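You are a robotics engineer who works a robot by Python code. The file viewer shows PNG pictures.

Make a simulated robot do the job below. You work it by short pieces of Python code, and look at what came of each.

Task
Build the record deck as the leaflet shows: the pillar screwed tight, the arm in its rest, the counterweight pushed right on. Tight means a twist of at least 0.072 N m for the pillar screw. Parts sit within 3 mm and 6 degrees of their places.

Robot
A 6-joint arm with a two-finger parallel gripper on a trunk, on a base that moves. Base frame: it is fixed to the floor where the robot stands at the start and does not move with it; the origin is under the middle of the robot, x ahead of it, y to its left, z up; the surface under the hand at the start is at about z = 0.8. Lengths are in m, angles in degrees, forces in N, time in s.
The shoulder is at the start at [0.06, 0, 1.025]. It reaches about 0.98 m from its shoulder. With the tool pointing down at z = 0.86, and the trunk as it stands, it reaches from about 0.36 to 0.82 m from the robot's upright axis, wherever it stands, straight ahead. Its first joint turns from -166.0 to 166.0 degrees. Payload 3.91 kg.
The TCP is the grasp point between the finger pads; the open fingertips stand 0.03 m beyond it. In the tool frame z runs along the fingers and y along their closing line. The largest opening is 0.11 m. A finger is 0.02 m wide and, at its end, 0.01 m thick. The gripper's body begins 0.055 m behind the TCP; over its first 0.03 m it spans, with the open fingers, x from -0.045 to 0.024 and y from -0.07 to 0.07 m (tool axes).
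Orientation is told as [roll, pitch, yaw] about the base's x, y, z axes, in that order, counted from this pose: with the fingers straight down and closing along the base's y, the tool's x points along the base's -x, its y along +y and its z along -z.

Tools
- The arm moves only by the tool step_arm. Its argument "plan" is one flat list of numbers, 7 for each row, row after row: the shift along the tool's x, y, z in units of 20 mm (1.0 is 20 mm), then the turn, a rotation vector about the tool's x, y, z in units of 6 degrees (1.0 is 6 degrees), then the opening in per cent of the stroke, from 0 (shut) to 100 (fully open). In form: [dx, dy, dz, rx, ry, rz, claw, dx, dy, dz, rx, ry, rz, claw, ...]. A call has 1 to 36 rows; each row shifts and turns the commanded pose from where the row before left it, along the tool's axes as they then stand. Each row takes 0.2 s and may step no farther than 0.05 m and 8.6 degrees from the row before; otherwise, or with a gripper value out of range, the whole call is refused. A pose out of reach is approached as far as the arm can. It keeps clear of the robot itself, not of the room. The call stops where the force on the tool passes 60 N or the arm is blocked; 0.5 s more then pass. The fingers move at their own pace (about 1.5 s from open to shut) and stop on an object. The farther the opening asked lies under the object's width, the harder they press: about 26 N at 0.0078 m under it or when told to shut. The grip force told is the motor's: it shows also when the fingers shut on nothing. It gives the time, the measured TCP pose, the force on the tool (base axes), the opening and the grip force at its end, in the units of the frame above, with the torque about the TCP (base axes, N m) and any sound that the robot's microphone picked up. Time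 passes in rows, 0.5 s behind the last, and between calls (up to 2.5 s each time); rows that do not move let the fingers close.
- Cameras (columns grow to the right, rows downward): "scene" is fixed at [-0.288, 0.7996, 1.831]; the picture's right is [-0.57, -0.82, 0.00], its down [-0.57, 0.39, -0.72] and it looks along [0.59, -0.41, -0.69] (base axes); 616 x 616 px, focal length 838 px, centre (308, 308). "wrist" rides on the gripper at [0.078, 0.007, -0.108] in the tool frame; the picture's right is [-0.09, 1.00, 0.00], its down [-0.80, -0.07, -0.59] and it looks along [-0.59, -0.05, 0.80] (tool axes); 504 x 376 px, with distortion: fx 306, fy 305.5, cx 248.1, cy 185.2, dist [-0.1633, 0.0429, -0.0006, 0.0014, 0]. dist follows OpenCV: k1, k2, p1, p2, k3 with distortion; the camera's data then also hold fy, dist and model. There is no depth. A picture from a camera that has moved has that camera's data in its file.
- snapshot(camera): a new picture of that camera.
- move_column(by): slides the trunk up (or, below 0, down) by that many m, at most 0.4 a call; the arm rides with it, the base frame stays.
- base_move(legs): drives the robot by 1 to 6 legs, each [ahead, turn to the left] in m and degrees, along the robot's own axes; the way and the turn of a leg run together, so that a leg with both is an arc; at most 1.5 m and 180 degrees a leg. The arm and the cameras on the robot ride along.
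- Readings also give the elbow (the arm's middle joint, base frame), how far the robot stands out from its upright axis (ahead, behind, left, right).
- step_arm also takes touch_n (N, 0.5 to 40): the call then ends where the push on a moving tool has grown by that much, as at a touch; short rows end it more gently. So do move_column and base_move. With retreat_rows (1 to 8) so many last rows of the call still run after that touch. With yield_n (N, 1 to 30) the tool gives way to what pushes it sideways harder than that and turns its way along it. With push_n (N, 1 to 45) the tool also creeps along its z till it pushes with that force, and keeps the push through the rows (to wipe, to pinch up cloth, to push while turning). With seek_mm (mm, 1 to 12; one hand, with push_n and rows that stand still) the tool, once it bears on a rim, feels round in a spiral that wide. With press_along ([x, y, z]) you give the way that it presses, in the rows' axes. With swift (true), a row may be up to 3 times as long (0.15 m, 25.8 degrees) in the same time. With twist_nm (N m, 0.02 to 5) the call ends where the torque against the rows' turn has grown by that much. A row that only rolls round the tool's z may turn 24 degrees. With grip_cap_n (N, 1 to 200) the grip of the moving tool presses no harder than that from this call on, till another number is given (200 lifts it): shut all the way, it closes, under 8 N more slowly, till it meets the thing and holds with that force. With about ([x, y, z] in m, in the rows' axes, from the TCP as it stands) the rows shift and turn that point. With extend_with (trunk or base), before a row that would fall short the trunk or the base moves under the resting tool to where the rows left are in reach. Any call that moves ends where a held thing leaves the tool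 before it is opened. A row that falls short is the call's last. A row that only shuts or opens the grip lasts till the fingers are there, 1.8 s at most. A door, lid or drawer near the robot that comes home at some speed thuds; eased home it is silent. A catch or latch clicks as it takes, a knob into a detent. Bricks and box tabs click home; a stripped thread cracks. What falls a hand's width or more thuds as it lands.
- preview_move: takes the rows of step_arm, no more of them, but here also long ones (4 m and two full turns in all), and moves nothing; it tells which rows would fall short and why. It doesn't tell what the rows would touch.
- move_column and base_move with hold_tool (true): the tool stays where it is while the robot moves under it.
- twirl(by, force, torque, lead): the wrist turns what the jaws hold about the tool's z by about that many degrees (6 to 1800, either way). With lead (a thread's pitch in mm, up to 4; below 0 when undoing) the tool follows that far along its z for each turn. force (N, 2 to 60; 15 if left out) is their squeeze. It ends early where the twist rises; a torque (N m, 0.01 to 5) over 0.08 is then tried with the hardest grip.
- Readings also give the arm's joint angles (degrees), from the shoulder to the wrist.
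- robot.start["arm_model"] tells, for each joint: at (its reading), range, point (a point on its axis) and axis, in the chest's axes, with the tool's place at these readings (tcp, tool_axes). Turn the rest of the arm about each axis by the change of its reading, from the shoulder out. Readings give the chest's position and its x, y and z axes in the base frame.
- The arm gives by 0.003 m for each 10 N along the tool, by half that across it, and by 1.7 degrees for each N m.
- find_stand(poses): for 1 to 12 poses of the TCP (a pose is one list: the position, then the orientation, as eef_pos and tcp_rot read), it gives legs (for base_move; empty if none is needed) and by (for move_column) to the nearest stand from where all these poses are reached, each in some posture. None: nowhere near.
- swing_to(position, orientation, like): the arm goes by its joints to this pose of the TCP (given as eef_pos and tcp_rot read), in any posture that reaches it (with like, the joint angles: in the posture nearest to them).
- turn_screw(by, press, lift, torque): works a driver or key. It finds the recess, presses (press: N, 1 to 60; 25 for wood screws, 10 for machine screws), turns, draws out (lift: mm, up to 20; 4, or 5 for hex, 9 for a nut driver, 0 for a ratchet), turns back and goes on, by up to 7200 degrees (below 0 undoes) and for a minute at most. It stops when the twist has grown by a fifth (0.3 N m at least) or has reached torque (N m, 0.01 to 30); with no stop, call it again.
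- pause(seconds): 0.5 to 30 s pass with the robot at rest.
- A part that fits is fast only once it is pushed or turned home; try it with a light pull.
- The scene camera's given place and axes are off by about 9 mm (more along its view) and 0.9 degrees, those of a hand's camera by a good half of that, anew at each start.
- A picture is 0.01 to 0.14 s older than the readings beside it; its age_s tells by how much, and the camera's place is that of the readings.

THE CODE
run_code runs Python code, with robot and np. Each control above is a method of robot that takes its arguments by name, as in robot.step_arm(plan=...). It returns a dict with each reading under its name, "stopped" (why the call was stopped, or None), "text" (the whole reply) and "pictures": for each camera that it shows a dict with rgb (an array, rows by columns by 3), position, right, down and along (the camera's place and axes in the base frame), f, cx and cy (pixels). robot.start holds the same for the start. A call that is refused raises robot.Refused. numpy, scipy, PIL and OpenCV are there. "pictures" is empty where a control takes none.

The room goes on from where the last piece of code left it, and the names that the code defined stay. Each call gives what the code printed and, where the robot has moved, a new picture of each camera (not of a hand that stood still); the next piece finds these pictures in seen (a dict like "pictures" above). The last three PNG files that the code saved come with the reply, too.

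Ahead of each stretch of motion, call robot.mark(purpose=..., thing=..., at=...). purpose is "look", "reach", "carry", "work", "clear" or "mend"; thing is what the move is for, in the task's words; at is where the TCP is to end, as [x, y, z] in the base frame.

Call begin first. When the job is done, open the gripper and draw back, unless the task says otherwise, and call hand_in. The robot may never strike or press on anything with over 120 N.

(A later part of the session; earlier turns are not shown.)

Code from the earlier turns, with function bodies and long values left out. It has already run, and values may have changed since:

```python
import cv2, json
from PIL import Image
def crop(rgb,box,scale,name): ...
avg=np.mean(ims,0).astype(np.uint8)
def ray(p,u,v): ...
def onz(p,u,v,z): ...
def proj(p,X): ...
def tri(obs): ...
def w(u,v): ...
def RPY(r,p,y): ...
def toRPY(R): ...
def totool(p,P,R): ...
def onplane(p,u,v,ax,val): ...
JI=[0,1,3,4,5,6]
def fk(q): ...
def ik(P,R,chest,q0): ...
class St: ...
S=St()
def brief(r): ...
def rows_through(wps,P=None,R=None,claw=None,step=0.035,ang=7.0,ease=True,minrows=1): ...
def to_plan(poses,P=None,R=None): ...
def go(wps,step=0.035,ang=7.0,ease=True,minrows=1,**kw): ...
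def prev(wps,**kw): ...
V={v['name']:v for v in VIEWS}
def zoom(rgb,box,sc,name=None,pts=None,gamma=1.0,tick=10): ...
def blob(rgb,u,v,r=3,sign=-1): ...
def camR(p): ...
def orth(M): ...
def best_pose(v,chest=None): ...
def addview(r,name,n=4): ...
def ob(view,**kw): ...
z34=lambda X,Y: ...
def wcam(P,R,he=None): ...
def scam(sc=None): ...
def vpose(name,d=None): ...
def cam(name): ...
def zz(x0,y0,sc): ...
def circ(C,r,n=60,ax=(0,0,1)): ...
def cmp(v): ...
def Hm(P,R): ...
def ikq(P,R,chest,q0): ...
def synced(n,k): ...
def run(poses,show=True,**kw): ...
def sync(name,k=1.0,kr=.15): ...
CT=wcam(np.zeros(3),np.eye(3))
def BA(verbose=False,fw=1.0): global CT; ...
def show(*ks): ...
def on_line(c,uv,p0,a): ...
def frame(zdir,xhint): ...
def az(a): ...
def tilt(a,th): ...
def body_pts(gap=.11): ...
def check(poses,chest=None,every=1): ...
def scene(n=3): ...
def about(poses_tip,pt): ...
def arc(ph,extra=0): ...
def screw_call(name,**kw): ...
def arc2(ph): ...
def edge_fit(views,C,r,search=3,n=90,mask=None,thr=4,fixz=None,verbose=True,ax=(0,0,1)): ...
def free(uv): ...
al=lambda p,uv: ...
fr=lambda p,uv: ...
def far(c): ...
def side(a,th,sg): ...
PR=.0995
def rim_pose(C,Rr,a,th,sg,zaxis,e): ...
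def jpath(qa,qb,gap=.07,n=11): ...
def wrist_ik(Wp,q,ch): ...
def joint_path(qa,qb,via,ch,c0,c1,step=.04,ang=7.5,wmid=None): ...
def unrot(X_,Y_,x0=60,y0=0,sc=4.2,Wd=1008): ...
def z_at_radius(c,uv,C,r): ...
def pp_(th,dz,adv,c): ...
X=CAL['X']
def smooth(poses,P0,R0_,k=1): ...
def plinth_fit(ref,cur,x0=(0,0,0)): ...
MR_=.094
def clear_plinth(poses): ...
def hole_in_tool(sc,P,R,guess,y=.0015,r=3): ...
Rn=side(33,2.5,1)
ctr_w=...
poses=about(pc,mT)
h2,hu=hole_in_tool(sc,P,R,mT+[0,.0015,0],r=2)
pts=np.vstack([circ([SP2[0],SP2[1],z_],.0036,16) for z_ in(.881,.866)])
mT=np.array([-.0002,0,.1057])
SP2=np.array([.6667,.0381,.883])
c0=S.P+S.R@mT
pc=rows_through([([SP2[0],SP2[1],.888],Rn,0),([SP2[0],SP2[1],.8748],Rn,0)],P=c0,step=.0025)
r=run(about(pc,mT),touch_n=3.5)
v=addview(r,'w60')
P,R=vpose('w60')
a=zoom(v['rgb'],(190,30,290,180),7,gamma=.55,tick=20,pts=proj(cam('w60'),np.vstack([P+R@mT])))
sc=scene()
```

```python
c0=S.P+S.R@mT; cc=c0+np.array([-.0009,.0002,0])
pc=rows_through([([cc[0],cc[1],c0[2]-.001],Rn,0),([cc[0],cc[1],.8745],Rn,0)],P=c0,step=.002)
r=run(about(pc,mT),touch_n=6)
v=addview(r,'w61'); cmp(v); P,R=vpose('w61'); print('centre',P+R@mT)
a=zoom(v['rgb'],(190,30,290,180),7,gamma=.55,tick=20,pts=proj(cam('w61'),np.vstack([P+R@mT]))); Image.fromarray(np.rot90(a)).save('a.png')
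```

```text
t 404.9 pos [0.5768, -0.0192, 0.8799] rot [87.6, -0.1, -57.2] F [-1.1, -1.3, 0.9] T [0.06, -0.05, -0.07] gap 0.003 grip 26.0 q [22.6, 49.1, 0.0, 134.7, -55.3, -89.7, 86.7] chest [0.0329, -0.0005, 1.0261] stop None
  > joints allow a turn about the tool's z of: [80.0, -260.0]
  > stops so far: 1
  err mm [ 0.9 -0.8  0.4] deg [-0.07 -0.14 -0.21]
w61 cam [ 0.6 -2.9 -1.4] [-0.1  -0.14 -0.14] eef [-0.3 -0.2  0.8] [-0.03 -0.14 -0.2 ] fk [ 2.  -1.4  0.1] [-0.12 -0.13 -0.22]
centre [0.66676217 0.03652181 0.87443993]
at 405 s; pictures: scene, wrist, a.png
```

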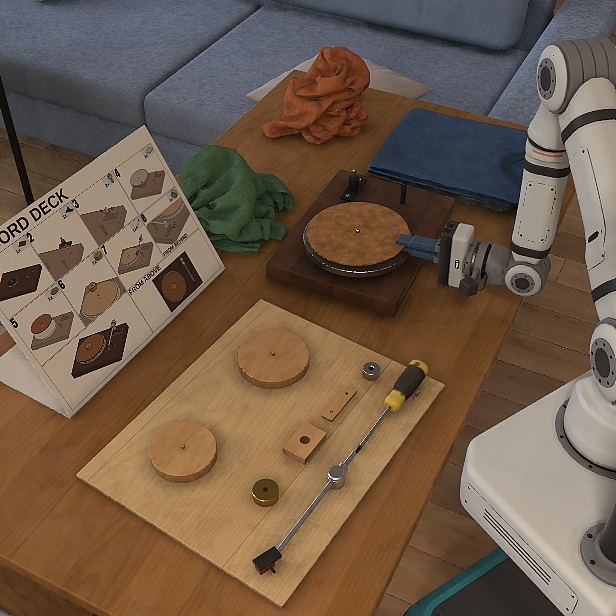

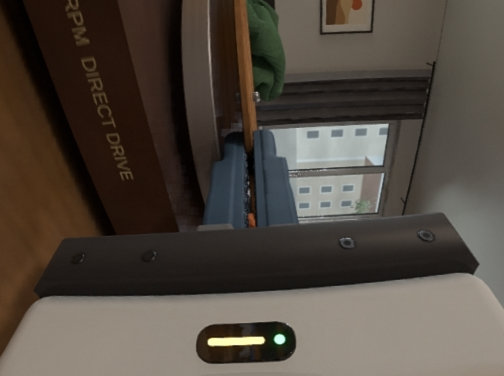

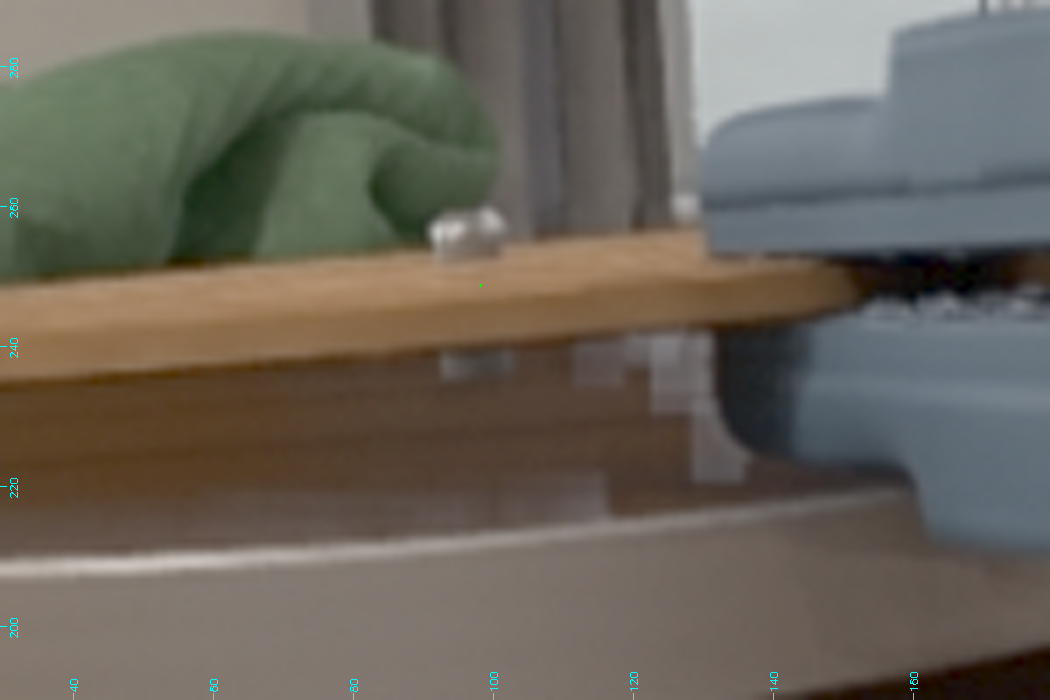

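```python
robot.mark(purpose='clear',thing='mat',at=[0.55,-0.037,0.885])
P0=S.P.copy(); b=-az(33)
poses=[(P0+[0,0,.0015],Rn,0),(P0+[0,0,.003],Rn,6.5),(P0+[0,0,.0042],Rn,10),(P0+[0,0,.0042],Rn,10)]
for d,dz in[(.003,.0042),(.009,.0042),(.016,.0042),(.024,.0045),(.034,.008)]:
    poses.append((P0+d*b+[0,0,dz],Rn,10))
r=run(poses)
v=addview(r,'w62'); P,R=vpose('w62')
pts=np.vstack([circ([SP2[0],SP2[1],z_],rr,200) for z_,rr in((.8657,PR),(.8687,MR_))])
a=zoom(v['rgb'],(170,0,290,230),4.8,gamma=.55,tick=20,pts=proj(cam('w62'),pts)); Image.fromarray(np.rot90(a)).save('a.png')
sc=scene(); zoom(sc,(280,160,460,310),6,'b.png',gamma=.65);
PK=X['puck'].copy()
PKc=edge_fit([(cam(n),V[n]['rgb'],lambda p,uv,c=cam(n):(p-PK)[:,:2]@(PK-c['position'])[:2]>0) for n in('w2','w3','w4','w1')]+[(scam(),avg,lambda p,uv:(p-PK)[:,:2]@np.array([.87,-.5])>0)],PK,.019)
zoom(V['w4']['rgb'],(385,70,485,160),8,'c.png',gamma=.7,pts=proj(cam('w4'),np.vstack([circ(PKc[:3],PKc[3],40),circ([PKc[0],PKc[1],.8078],PKc[3],40),circ(PKc[:3],.0037,14)])));
```

```text
t 407.2 pos [0.5496, -0.0376, 0.8878] rot [87.5, -0.1, -56.7] F [0.5, -0.2, -1.1] T [0.0, -0.03, 0.0] gap 0.0105 grip 0.2 q [27.6, 47.4, 0.0, 137.9, -60.8, -90.2, 85.2] chest [0.0331, -0.0003, 1.0261] stop None
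  > joints allow a turn about the tool's z of: [80.0, -250.0]
  > stops so far: 1
  err mm [ 1.6 -0.1  1.2] deg [-0.08 -0.13  0.3 ]
circle [0.3137 0.4543 0.8244 0.0187] n 225 rms 0.15
at 407 s; pictures: scene, wrist, a.png, b.png, c.png
```

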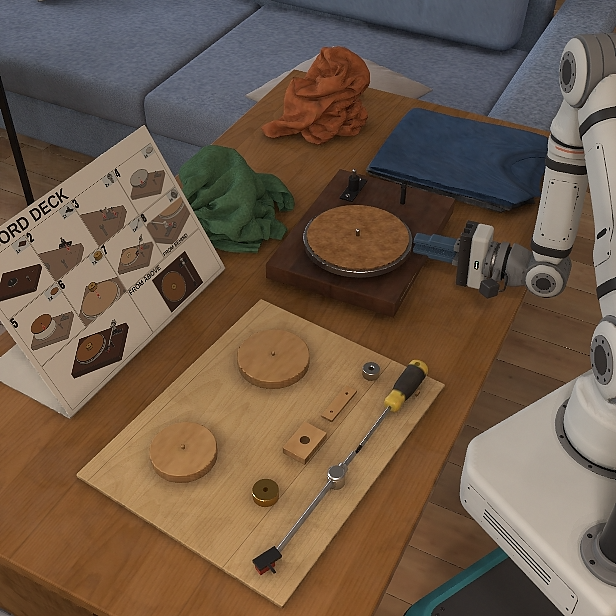

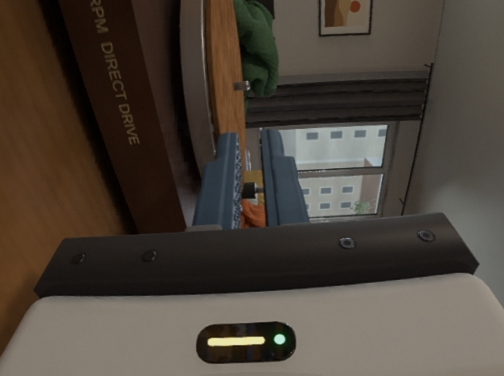

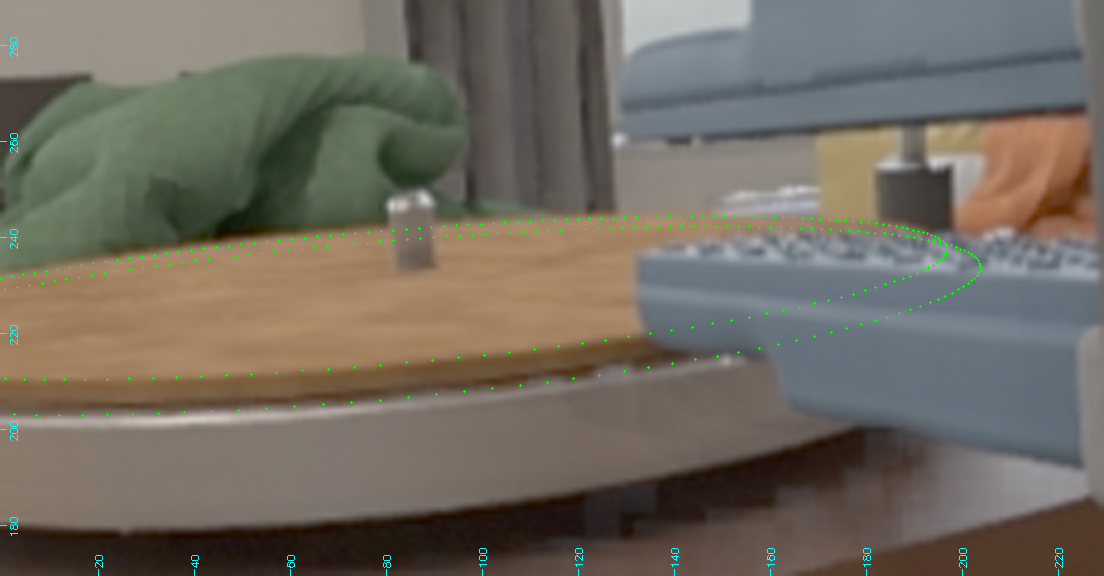

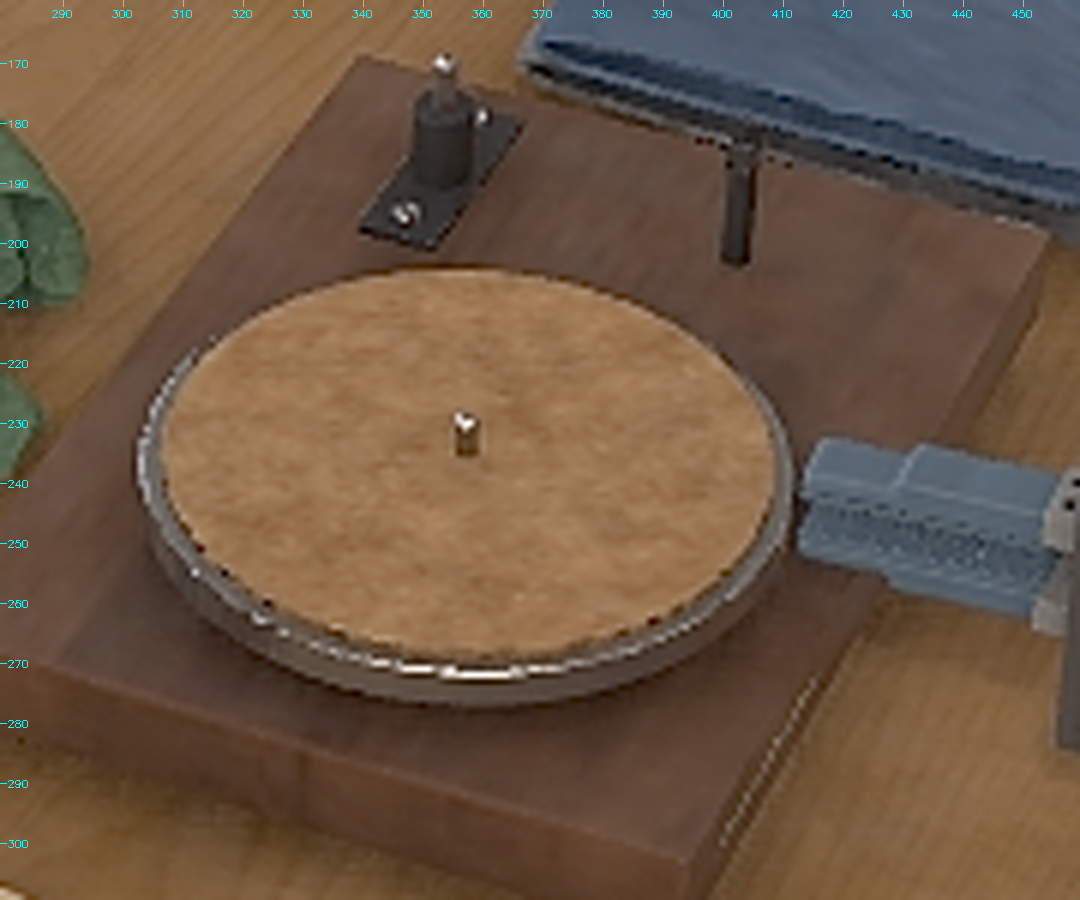

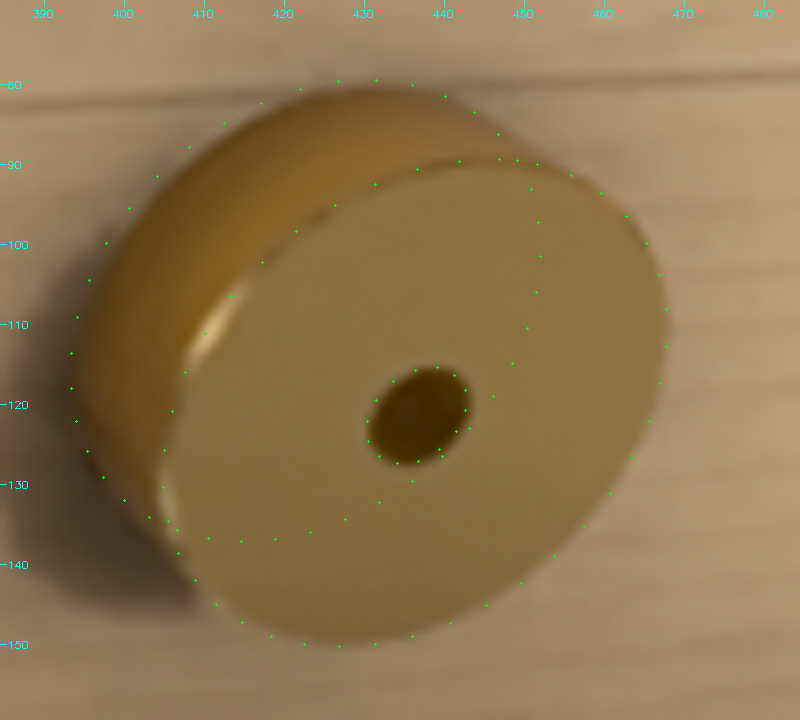

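```python
ch=np.array(S.last['chest position'])
Rk=RPY(0,0,24); Pk=np.array([.3137,.4543,.8415]); Pb=Pk+[0,0,.05]
Pa=S.P+[-.004,-.002,.022]
qa=ikq(Pa,Rn,ch,S.last['joint angles']); qb=ikq(Pb,Rk,ch,[-64,28,0,110,0,40,40]); print(qa.round(),qb.round())
best=None
for ang in np.arange(6.6,8.3,.2):
    jp_,Q_=joint_path(qa,qb,[.40,.12,1.13],ch,12,47,ang=ang,step=.04*ang/7.5); m=np.abs(Q_[:,5]).min()
    if best is None or m>best[0]: best=(m,jp_,Q_)
_,jp,Q=best
for (p,R,c),q in zip(jp,Q):
    b=body_pts(c*.0011)@R.T+p;print(p.round(3),q[JI].round(0),b[b[:,2].argmin()].round(3))
poses=[(S.P+[-.002,-.001,.008],Rn,10),(Pa,Rn,11)]+jp; clear_plinth(poses)
print(robot.preview_move(plan=to_plan(poses))['text'])
```

```text
[ 28.  44.   0. 140. -61. -89.  87.] [-64.  30.   0. 109.   0.  41.  40.]
[ 0.549 -0.011  0.926] [ 24.  37. 142. -58. -82.  84.] [ 0.488 -0.031  0.878]
[0.552 0.017 0.943] [ 18.  31. 144. -55. -75.  82.] [ 0.492 -0.011  0.898]
[0.555 0.046 0.96 ] [ 13.  25. 144. -51. -68.  79.] [0.496 0.011 0.919]
[0.557 0.078 0.979] [  6.  20. 144. -47. -59.  76.] [0.501 0.035 0.942]
[0.557 0.115 0.997] [ -1.  14. 144. -43. -50.  73.] [0.575 0.122 0.963]
[0.554 0.155 1.009] [ -9.  11. 142. -38. -40.  69.] [0.571 0.158 0.974]
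[0.545 0.195 1.015] [-17.   9. 140. -33. -30.  66.] [0.561 0.194 0.978]
[0.531 0.235 1.013] [-24.   8. 137. -29. -21.  62.] [0.546 0.23  0.975]
[0.512 0.272 1.005] [-31.   9. 135. -25. -12.  59.] [0.526 0.263 0.966]
[0.49  0.306 0.992] [-37.  10. 132. -21.  -3.  56.] [0.502 0.292 0.953]
[0.465 0.336 0.977] [-43.  12. 129. -17.   5.  53.] [0.475 0.318 0.938]
[0.437 0.363 0.96 ] [-48.  15. 125. -13.  12.  50.] [0.446 0.341 0.922]
[0.408 0.388 0.943] [-52.  18. 122. -10.  19.  48.] [0.415 0.362 0.906]
[0.377 0.411 0.926] [-57.  22. 118.  -7.  27.  45.] [0.383 0.381 0.891]
[0.346 0.433 0.908] [-60.  26. 114.  -3.  34.  43.] [0.351 0.399 0.876]
[0.314 0.454 0.891] [-64.  30. 109.   0.  41.  40.] [0.312 0.482 0.861]
0 0.034 0.018 | 1 0.047 0.03 | 2 0.058 0.038 | 3 0.072 0.051 | 4 0.084 0.065 | 5 0.1 0.081 | 6 0.118 0.1 | 7 0.133 0.12 | 8 0.15 0.142 | 9 0.169 0.166 | 10 0.189 0.189 | 11 0.21 0.215 | 12 0.235 0.244 | 13 0.261 0.271 | 14 0.29 0.297 | 15 0.316 0.326 | 16 0.344 0.357 | 17 0.375 0.391 | every row is in reach
at 407 s; pictures: scene, wrist
```

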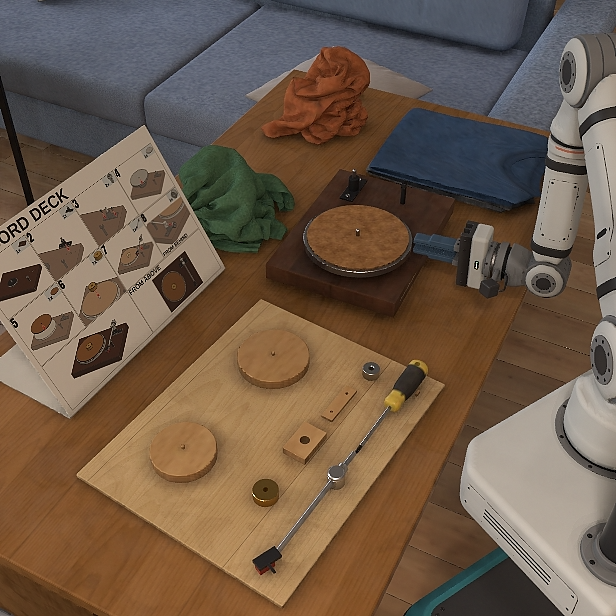

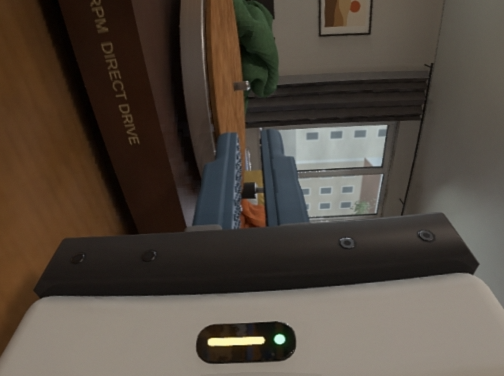

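```python
robot.mark(purpose='reach',thing='brass puck',at=[round(float(x),3) for x in Pk])
poses=poses[:-1]+[((poses[-2][0]*.3+poses[-1][0]*.7),orth(poses[-2][1]*.3+poses[-1][1]*.7),47),(Pb,Rk,47)]
r=run(poses); v=addview(r,'w63'); cmp(v)
pts=np.vstack([circ(PKc[:3],PKc[3],40),circ(PKc[:3],.0038,14)])
zoom(v['rgb'],(0,0,504,250),2.5,'a.png',gamma=.7,tick=20,pts=proj(cam('w63'),pts));
```

```text
t 411.5 pos [0.3144, 0.454, 0.8898] rot [-0.2, 0.0, 23.9] F [0.5, 0.3, 0.0] T [-0.01, 0.03, -0.01] gap 0.0515 grip 0.0 q [-63.9, 30.6, 0.0, 108.8, -0.2, 40.6, 40.2] chest [0.0331, -0.0002, 1.0261] stop None
  > joints allow a turn about the tool's z of: [130.0, -210.0]
  > stops so far: 1
  err mm [ 1.5 -0.5 -1.6] deg [-0.12 -0.1  -0.12]
w63 cam [ 0.6 -1.6 -1. ] [-0.17 -0.04 -0.14] eef [ 0.7 -0.3 -1.7] [-0.18 -0.08 -0.1 ] fk [ 2.3 -0.7 -1.5] [-0.06 -0.12 -0.15]
at 412 s; pictures: scene, wrist, a.png
```

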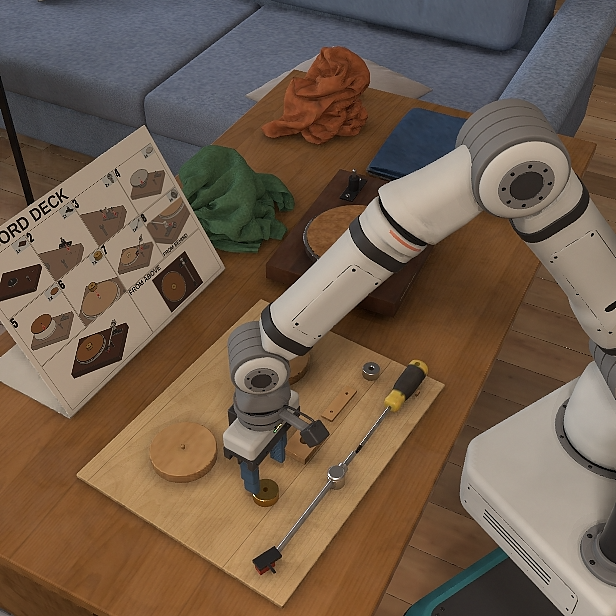

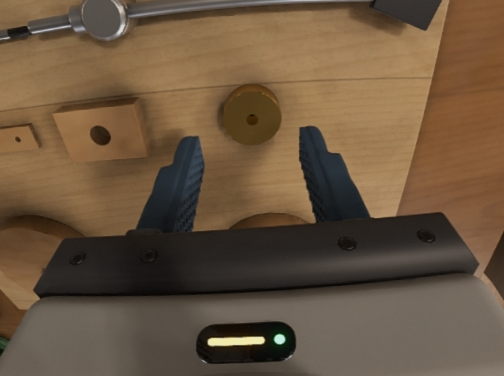

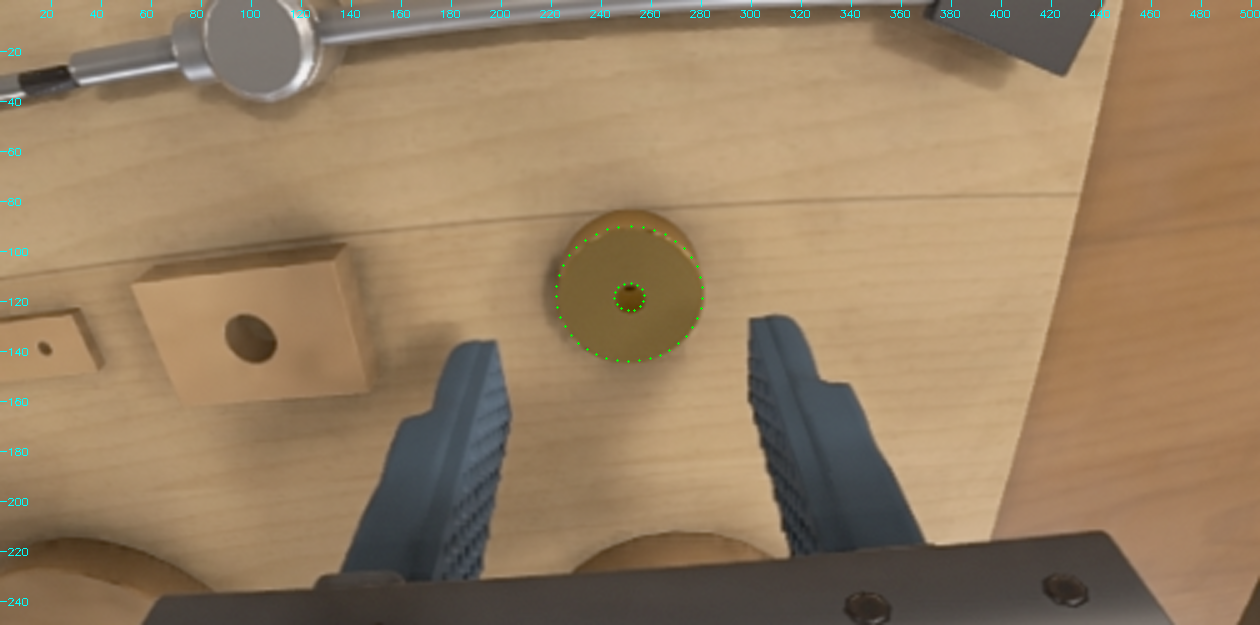

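```python
sync('w63',1.0,.4)
poses=rows_through([(Pk,Rk,43)],step=.018)+[(Pk,Rk,0)]
r=run(poses); v=addview(r,'w64'); P,R=vpose('w64'); zk=P[2]-.8244; print('puck top in tool z',zk)
if .034<r['finger_gap']<.04:
    Rk2=RPY(0,0,28)
    robot.mark(purpose='carry',thing='brass puck',at=[.667,.038,.902])
    wps=[(Pk+[.002,-.002,.04],Rk,0),([.40,.36,.94],RPY(0,0,25),0),([.62,.095,.985],RPY(0,0,27.5),0),([SP2[0],SP2[1],.978],Rk2,0)]
    poses=smooth(rows_through(wps,step=.035),S.P,S.R)
    r=run(poses); v=addview(r,'w65'); cmp(v)
    hu=blob(v['rgb'],*proj(CT,[0,0,zk])[0],8); kT=onplane(CT,*hu,2,zk); print(hu,kT)
    pts=np.vstack([proj(CT,circ(kT,.0187,40)),proj(CT,circ(kT,.0038,14)),proj(cam('w65'),circ([SP2[0],SP2[1],.8811],.0036,14))])
    zoom(v['rgb'],(195,80,305,200),8,'a.png',gamma=.65,pts=pts)
```

```text
t 413.4 pos [0.3115, 0.454, 0.8423] rot [-0.1, 0.0, 24.4] F [-0.2, -0.1, 0.7] T [0.01, -0.01, 0.03] gap 0.0373 grip 26.6 q [-64.2, 35.6, 0.0, 109.7, -0.2, 34.8, 40.0] chest [0.0329, -0.0003, 1.0261] stop None
  > joints allow a turn about the tool's z of: [130.0, -210.0]
  > stops so far: 1
  err mm [-1.4 -0.3  0.6] deg [-0.12 -0.05  0.38]
puck top in tool z 0.017709212684735687
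t 417.8 pos [0.6682, 0.0383, 0.9787] rot [-0.3, 0.1, 28.1] F [-0.7, 0.4, -2.3] T [-0.01, -0.01, 0.03] gap 0.0376 grip 25.3 q [-3.9, 31.8, 0.0, 89.9, -0.2, 58.3, -24.1] chest [0.0331, -0.0002, 1.0261] stop None
  > joints allow a turn about the tool's z of: [190.0, -140.0]
  > stops so far: 1
  err mm [2.1 0.3 0.9] deg [-0.24 -0.04  0.1 ]
w65 cam [3.  1.  0.9] [-0.15 -0.05  0.12] eef [1.5 0.2 0.7] [-0.31 -0.05  0.1 ] fk [2.6 0.4 1. ] [-0.17 -0.02  0.11]
(np.float64(250.31), np.float64(161.06)) [-0.0013 -0.      0.0177]
at 418 s; pictures: scene, wrist, a.png
```

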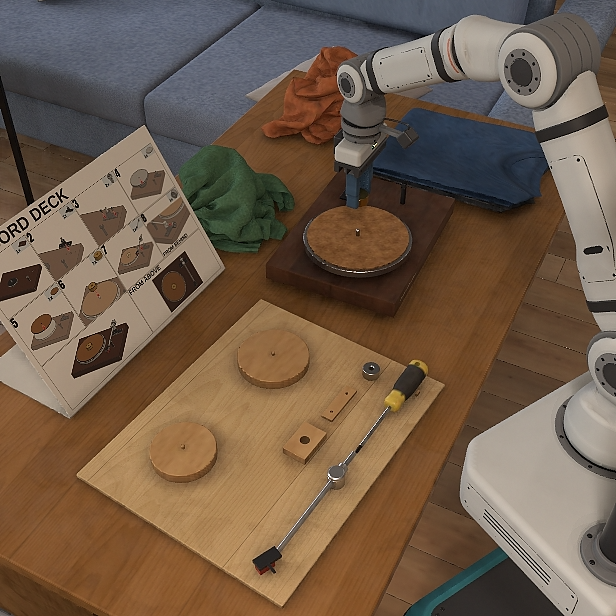

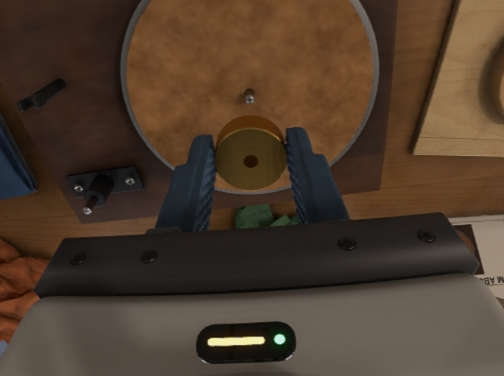

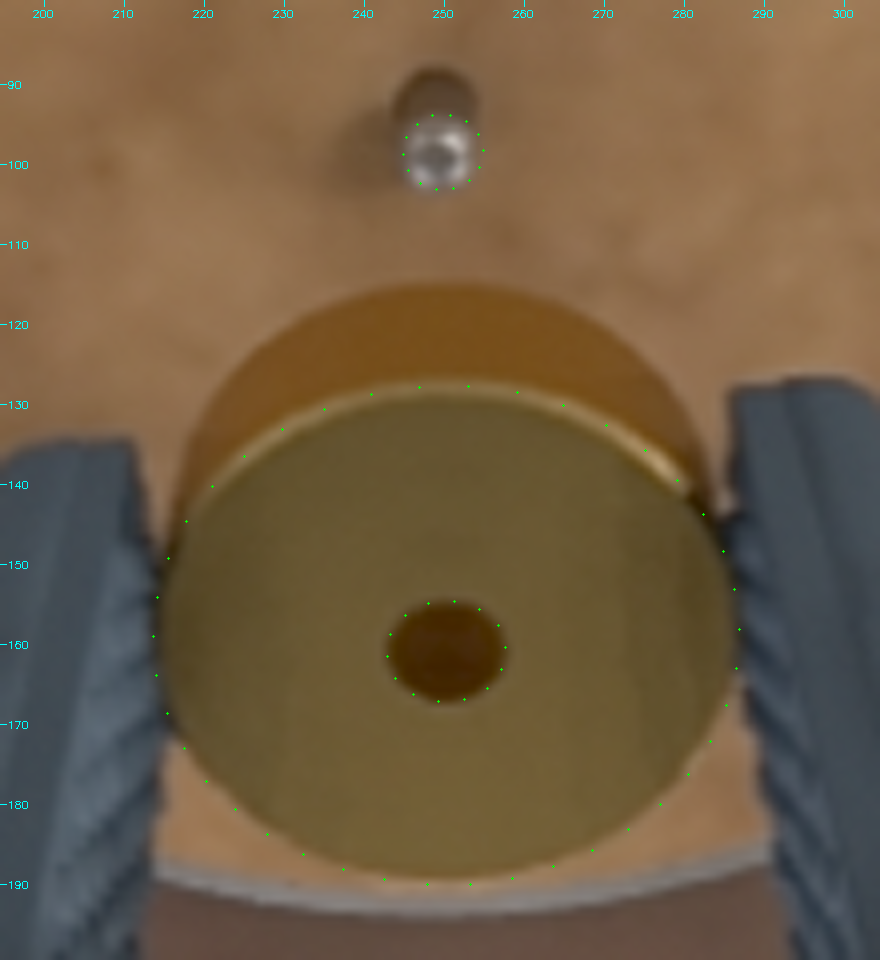

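```python
SP3=onz(cam('w65'),249.3,98.9,.8815); print(SP3)
sync('w65',1.0,.3)
kT=np.array([-.0014,0,0]); T=SP3-Rk2@kT
r=go([([T[0],T[1],.921],Rk2,0)],step=.02)
v=addview(r,'w66'); P,R=vpose('w66')
F=edge_fit([(cam('w66'),v['rgb'],lambda p,uv:(uv[:,1]<200)&((uv[:,0]<150)|(uv[:,0]>350)))],[SP3[0],SP3[1],.8687],.094,fixz=.8687,verbose=True)
F0=edge_fit([(cam('w65'),V['w65']['rgb'],lambda p,uv:(uv[:,1]<150)&((uv[:,0]<170)|(uv[:,0]>330)))],[SP3[0],SP3[1],.8687],.094,fixz=.8687,verbose=True)
off=(P+R@np.array([-.0014,0,.0337])-SP3)[:2]; print('offset',off)
r=go([(np.r_[S.P[:2]-.7*off,S.P[2]-.002],Rk2,0),(np.r_[S.P[:2]-.7*off,S.P[2]-(P[2]-.900)],Rk2,0)],step=.003,touch_n=5)
v=addview(r,'w67'); print(vpose('w67')[0]); zoom(v['rgb'],(195,80,305,200),8,'a.png',gamma=.65)
```

```text
[0.66696932 0.03772039 0.8815    ]
t 418.9 pos [0.6632, 0.0382, 0.9215] rot [-0.3, 0.1, 28.1] F [0.3, -0.1, -2.2] T [0.04, -0.03, 0.03] gap 0.0376 grip 25.5 q [-3.9, 35.4, 0.0, 93.9, -0.3, 50.7, -24.0] chest [0.0333, -0.0003, 1.0261] stop None
  > joints allow a turn about the tool's z of: [190.0, -140.0]
  > stops so far: 1
  err mm [-1.7  1.  -0.1] deg [-0.27 -0.04  0.1 ]
circle [0.6668 0.0369 0.8687 0.0944] n 43 rms 0.12
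circle [0.667  0.0377 0.8687 0.0939] n 38 rms 0.12
offset [-0.00163121  0.00060168]
t 420.5 pos [0.6649, 0.0383, 0.9151] rot [-0.3, 0.1, 28.1] F [-0.2, 0.4, -1.8] T [0.01, 0.01, 0.01] gap 0.0376 grip 25.9 q [-3.8, 36.0, 0.0, 93.7, -0.3, 50.3, -24.1] chest [0.0333, -0.0003, 1.0261] stop stopped in row 5: the force on the tool changed by as much as was asked; the commanded pose now lies on the row's line, as far along as the tool got
  > joints allow a turn about the tool's z of: [190.0, -140.0]
  > stops so far: 1
  > stopped in row 5: the force on the tool changed by as much as was asked; the commanded pose now lies on the row's line, as far along as the tool got
  err mm [-1.1  1.  15.1] deg [-0.27 -0.04  0.1 ]
[0.66623376 0.03747595 0.91520026]
at 420 s; pictures: scene, wrist, a.png
```

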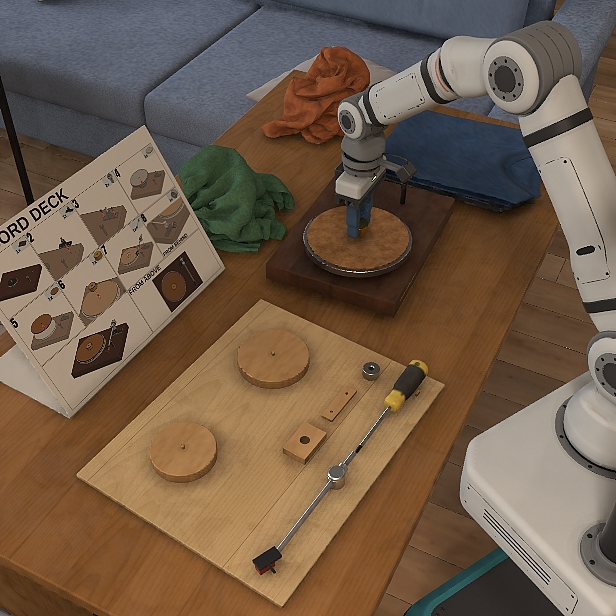

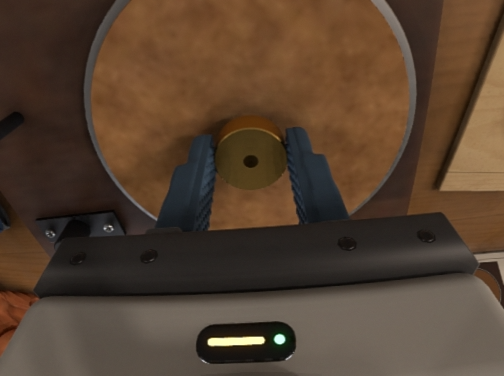

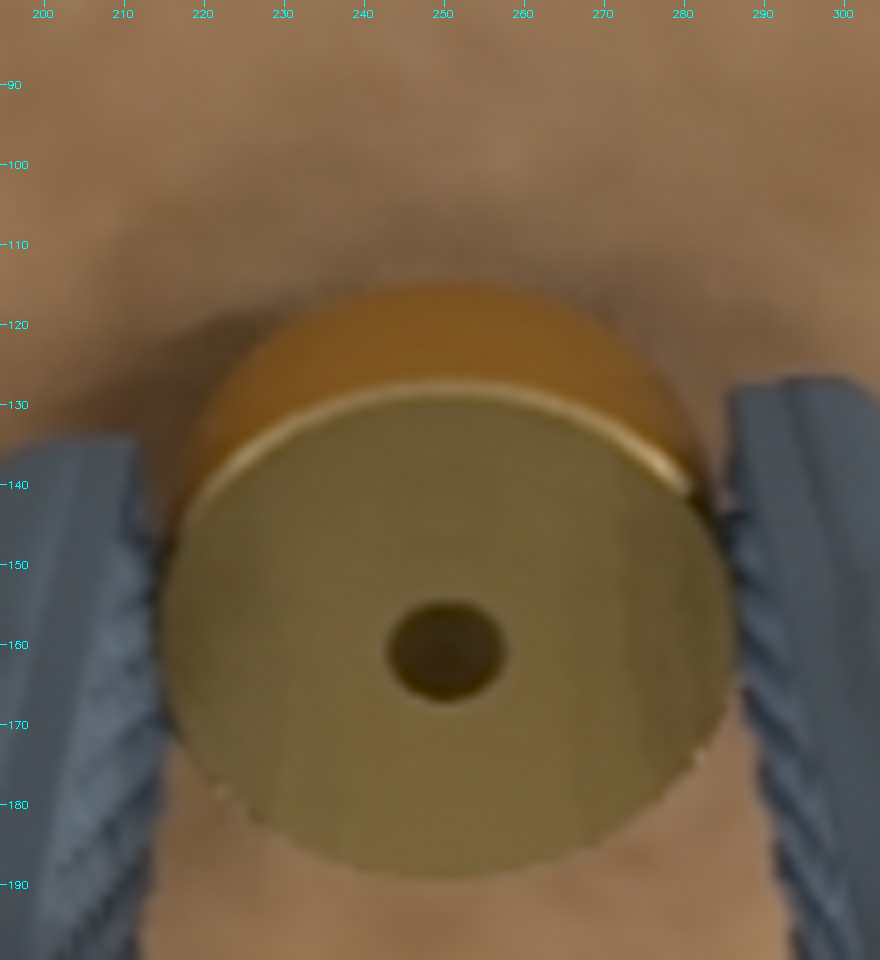

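```python
P,R=vpose('w67')
F=edge_fit([(cam('w67'),v['rgb'],lambda p,uv:(uv[:,1]<200)&((uv[:,0]<150)|(uv[:,0]>350)))],[SP3[0],SP3[1],.8687],.094,fixz=.8687)
off=(P+R@np.array([-.0014,0,.0337]))[:2]-F[:2]-(SP3[:2]-F0[:2]); print(off)
r=go([(np.r_[S.P[:2]-.8*off,S.P[2]-.001],Rk2,0),(np.r_[S.P[:2]-.8*off,S.P[2]-(P[2]-.8995)],Rk2,0)],step=.002,touch_n=8)
v=addview(r,'w68'); print(vpose('w68')[0]); zoom(v['rgb'],(195,80,305,200),8,'a.png',gamma=.65);
```

```text
circle [0.6673 0.0377 0.8687 0.0941] n 41 rms 0.12
[0.00024699 0.00030444]
t 422.9 pos [0.6649, 0.0373, 0.9032] rot [-0.2, 0.0, 28.1] F [-0.4, 0.0, 0.4] T [0.04, 0.04, -0.01] gap 0.0376 grip 26.1 q [-3.7, 36.9, 0.0, 94.2, -0.2, 48.9, -24.2] chest [0.033, -0.0003, 1.0261] stop stopped in row 9: the force on the tool changed by as much as was asked; the commanded pose now lies on the row's line, as far along as the tool got
  > joints allow a turn about the tool's z of: [190.0, -140.0]
  > stops so far: 1
  > stopped in row 9: the force on the tool changed by as much as was asked; the commanded pose now lies on the row's line, as far along as the tool got
  err mm [-1.3  0.4  3.9] deg [-0.16 -0.05  0.07]
[0.66570217 0.03658419 0.90370885]
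at 423 s; pictures: scene, wrist, a.png
```

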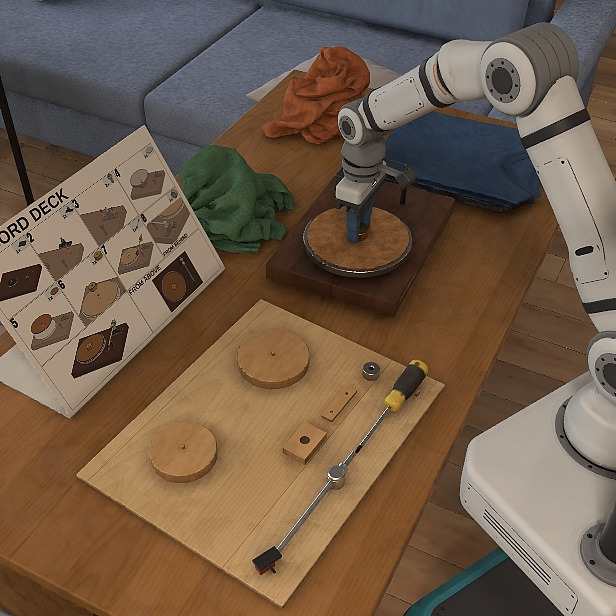

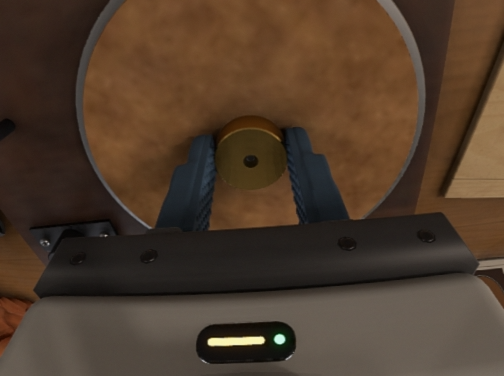

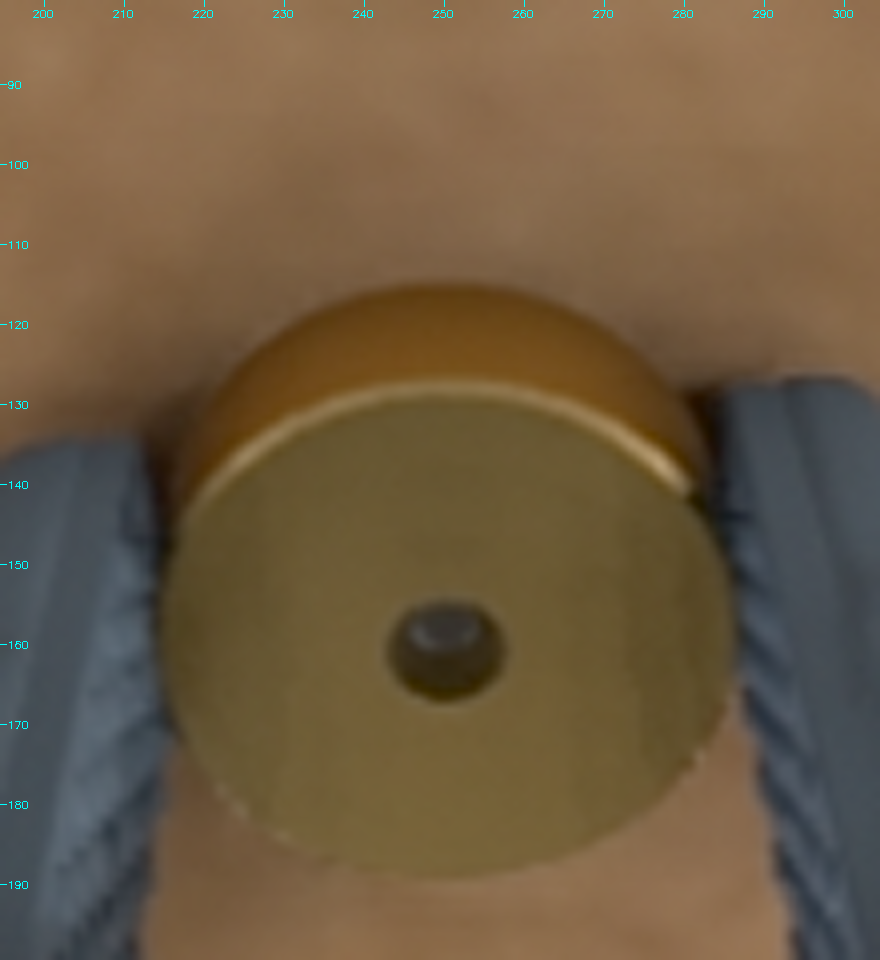

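```python
sc=scene()
print(type(sc), getattr(sc,'shape',None))
scn=sc if hasattr(sc,'shape') else sc['rgb']
Image.fromarray(cv2.resize(np.clip(scn,0,255).astype(np.uint8),None,fx=2,fy=2,interpolation=cv2.INTER_CUBIC)).save('a.png')
def show(name,file,s=2.5):
    rgb=V[name]['rgb']
    Image.fromarray(cv2.resize(rgb,None,fx=s,fy=s,interpolation=cv2.INTER_CUBIC)).save(file)
show('w65','b.png'); show('w63','c.png')
```

```text
<class 'numpy.ndarray'> (616, 616, 3)
at 423 s; pictures: a.png, b.png, c.png
```

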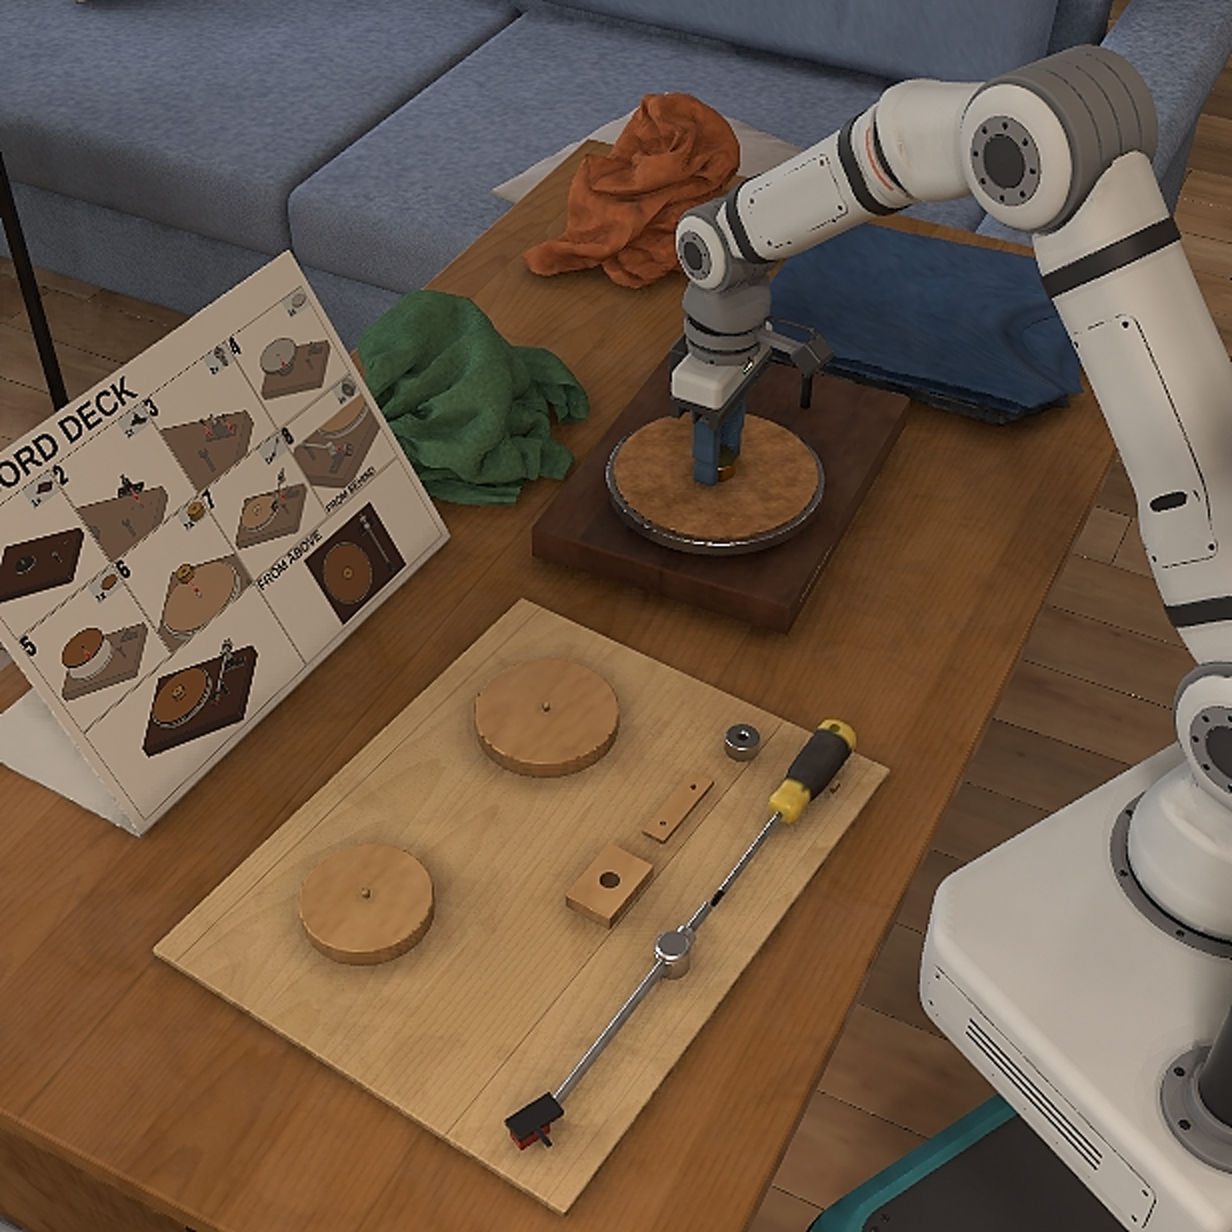

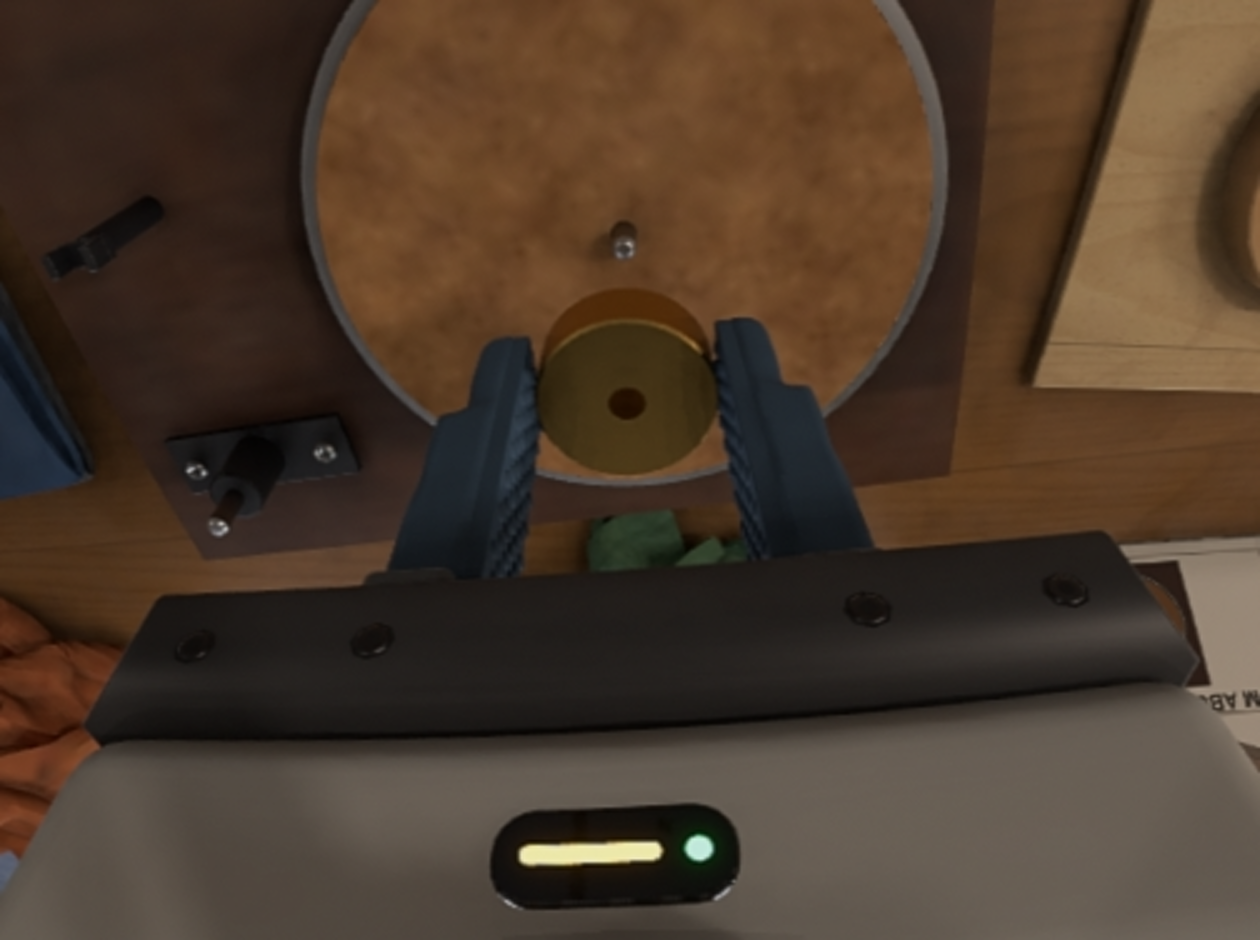

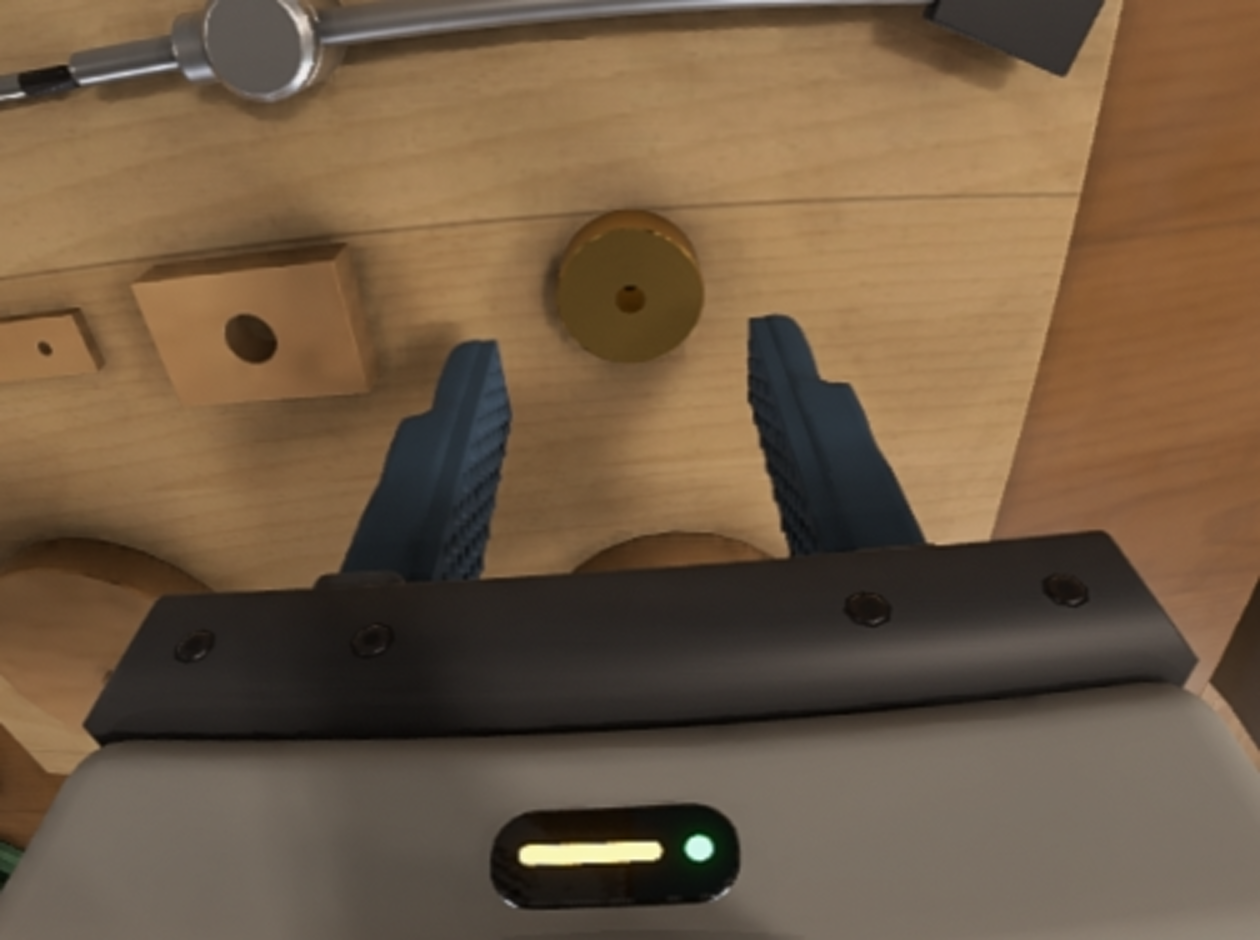

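```python
sc=scene(8)
zoom(sc,(60,170,225,390),6,'a.png')
def mosaic(items,file,cols=3):
    ims=[]
    for name,P,half,s in items:
        c=cam(name); rgb=V[name]['rgb'] if not name.startswith('scene') else sc
        u,v_=proj(c,np.array(P))[0]
        x0=int(np.clip(u-half,0,rgb.shape[1]-2*half)); y0=int(np.clip(v_-half,0,rgb.shape[0]-2*half))
        a=zoom(rgb,(x0,y0,x0+2*half,y0+2*half),s,gamma=.6); cv2.putText(a,f'{name} {x0},{y0}',(30,35),0,.5,(255,255,255),1); ims.append(a); print(name,x0,y0,s)
    while len(ims)%cols: ims.append(np.zeros_like(ims[0]))
    Image.fromarray(np.vstack([np.hstack(ims[i:i+cols]) for i in range(0,len(ims),cols)])).save(file)
Pr=np.array([.7244,-.1161,.88])
for n in V:
    try:
        c=cam(n)
    except Exception as e: continue
    d=(Pr-c['position']); 
    if d@c['along']>0.03:
        u,v_=proj(c,Pr)[0]; x=np.degrees(np.arccos(d@c['along']/np.linalg.norm(d)))
        if 0<u<504 and 0<v_<230 and x<50: print(n,round(u),round(v_),np.linalg.norm(d).round(3),(d/np.linalg.norm(d)).round(2))
```

```text
base 203 223 0.504 [ 0.66 -0.2  -0.72]
w5 69 143 0.314 [ 0.57 -0.33 -0.76]
w36 262 180 0.332 [-0.43 -0.4  -0.81]
w37 226 179 0.329 [-0.37 -0.46 -0.81]
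w38 118 58 0.29 [-0.03 -0.43 -0.9 ]
w39 119 74 0.295 [-0.05 -0.46 -0.89]
w42 207 173 0.328 [-0.52 -0.25 -0.82]
w43 173 156 0.322 [-0.46 -0.31 -0.83]
w48 266 161 0.961 [ 0.5  -0.86 -0.06]
w49 284 162 0.949 [ 0.5  -0.87 -0.  ]
w50 284 172 0.903 [ 0.47 -0.88  0.01]
w51 305 172 0.902 [ 0.46 -0.89  0.  ]
w52 246 176 0.889 [ 0.46 -0.89 -0.06]
w65 38 96 0.278 [ 0.47 -0.44 -0.77]
at 423 s; pictures: a.png
```

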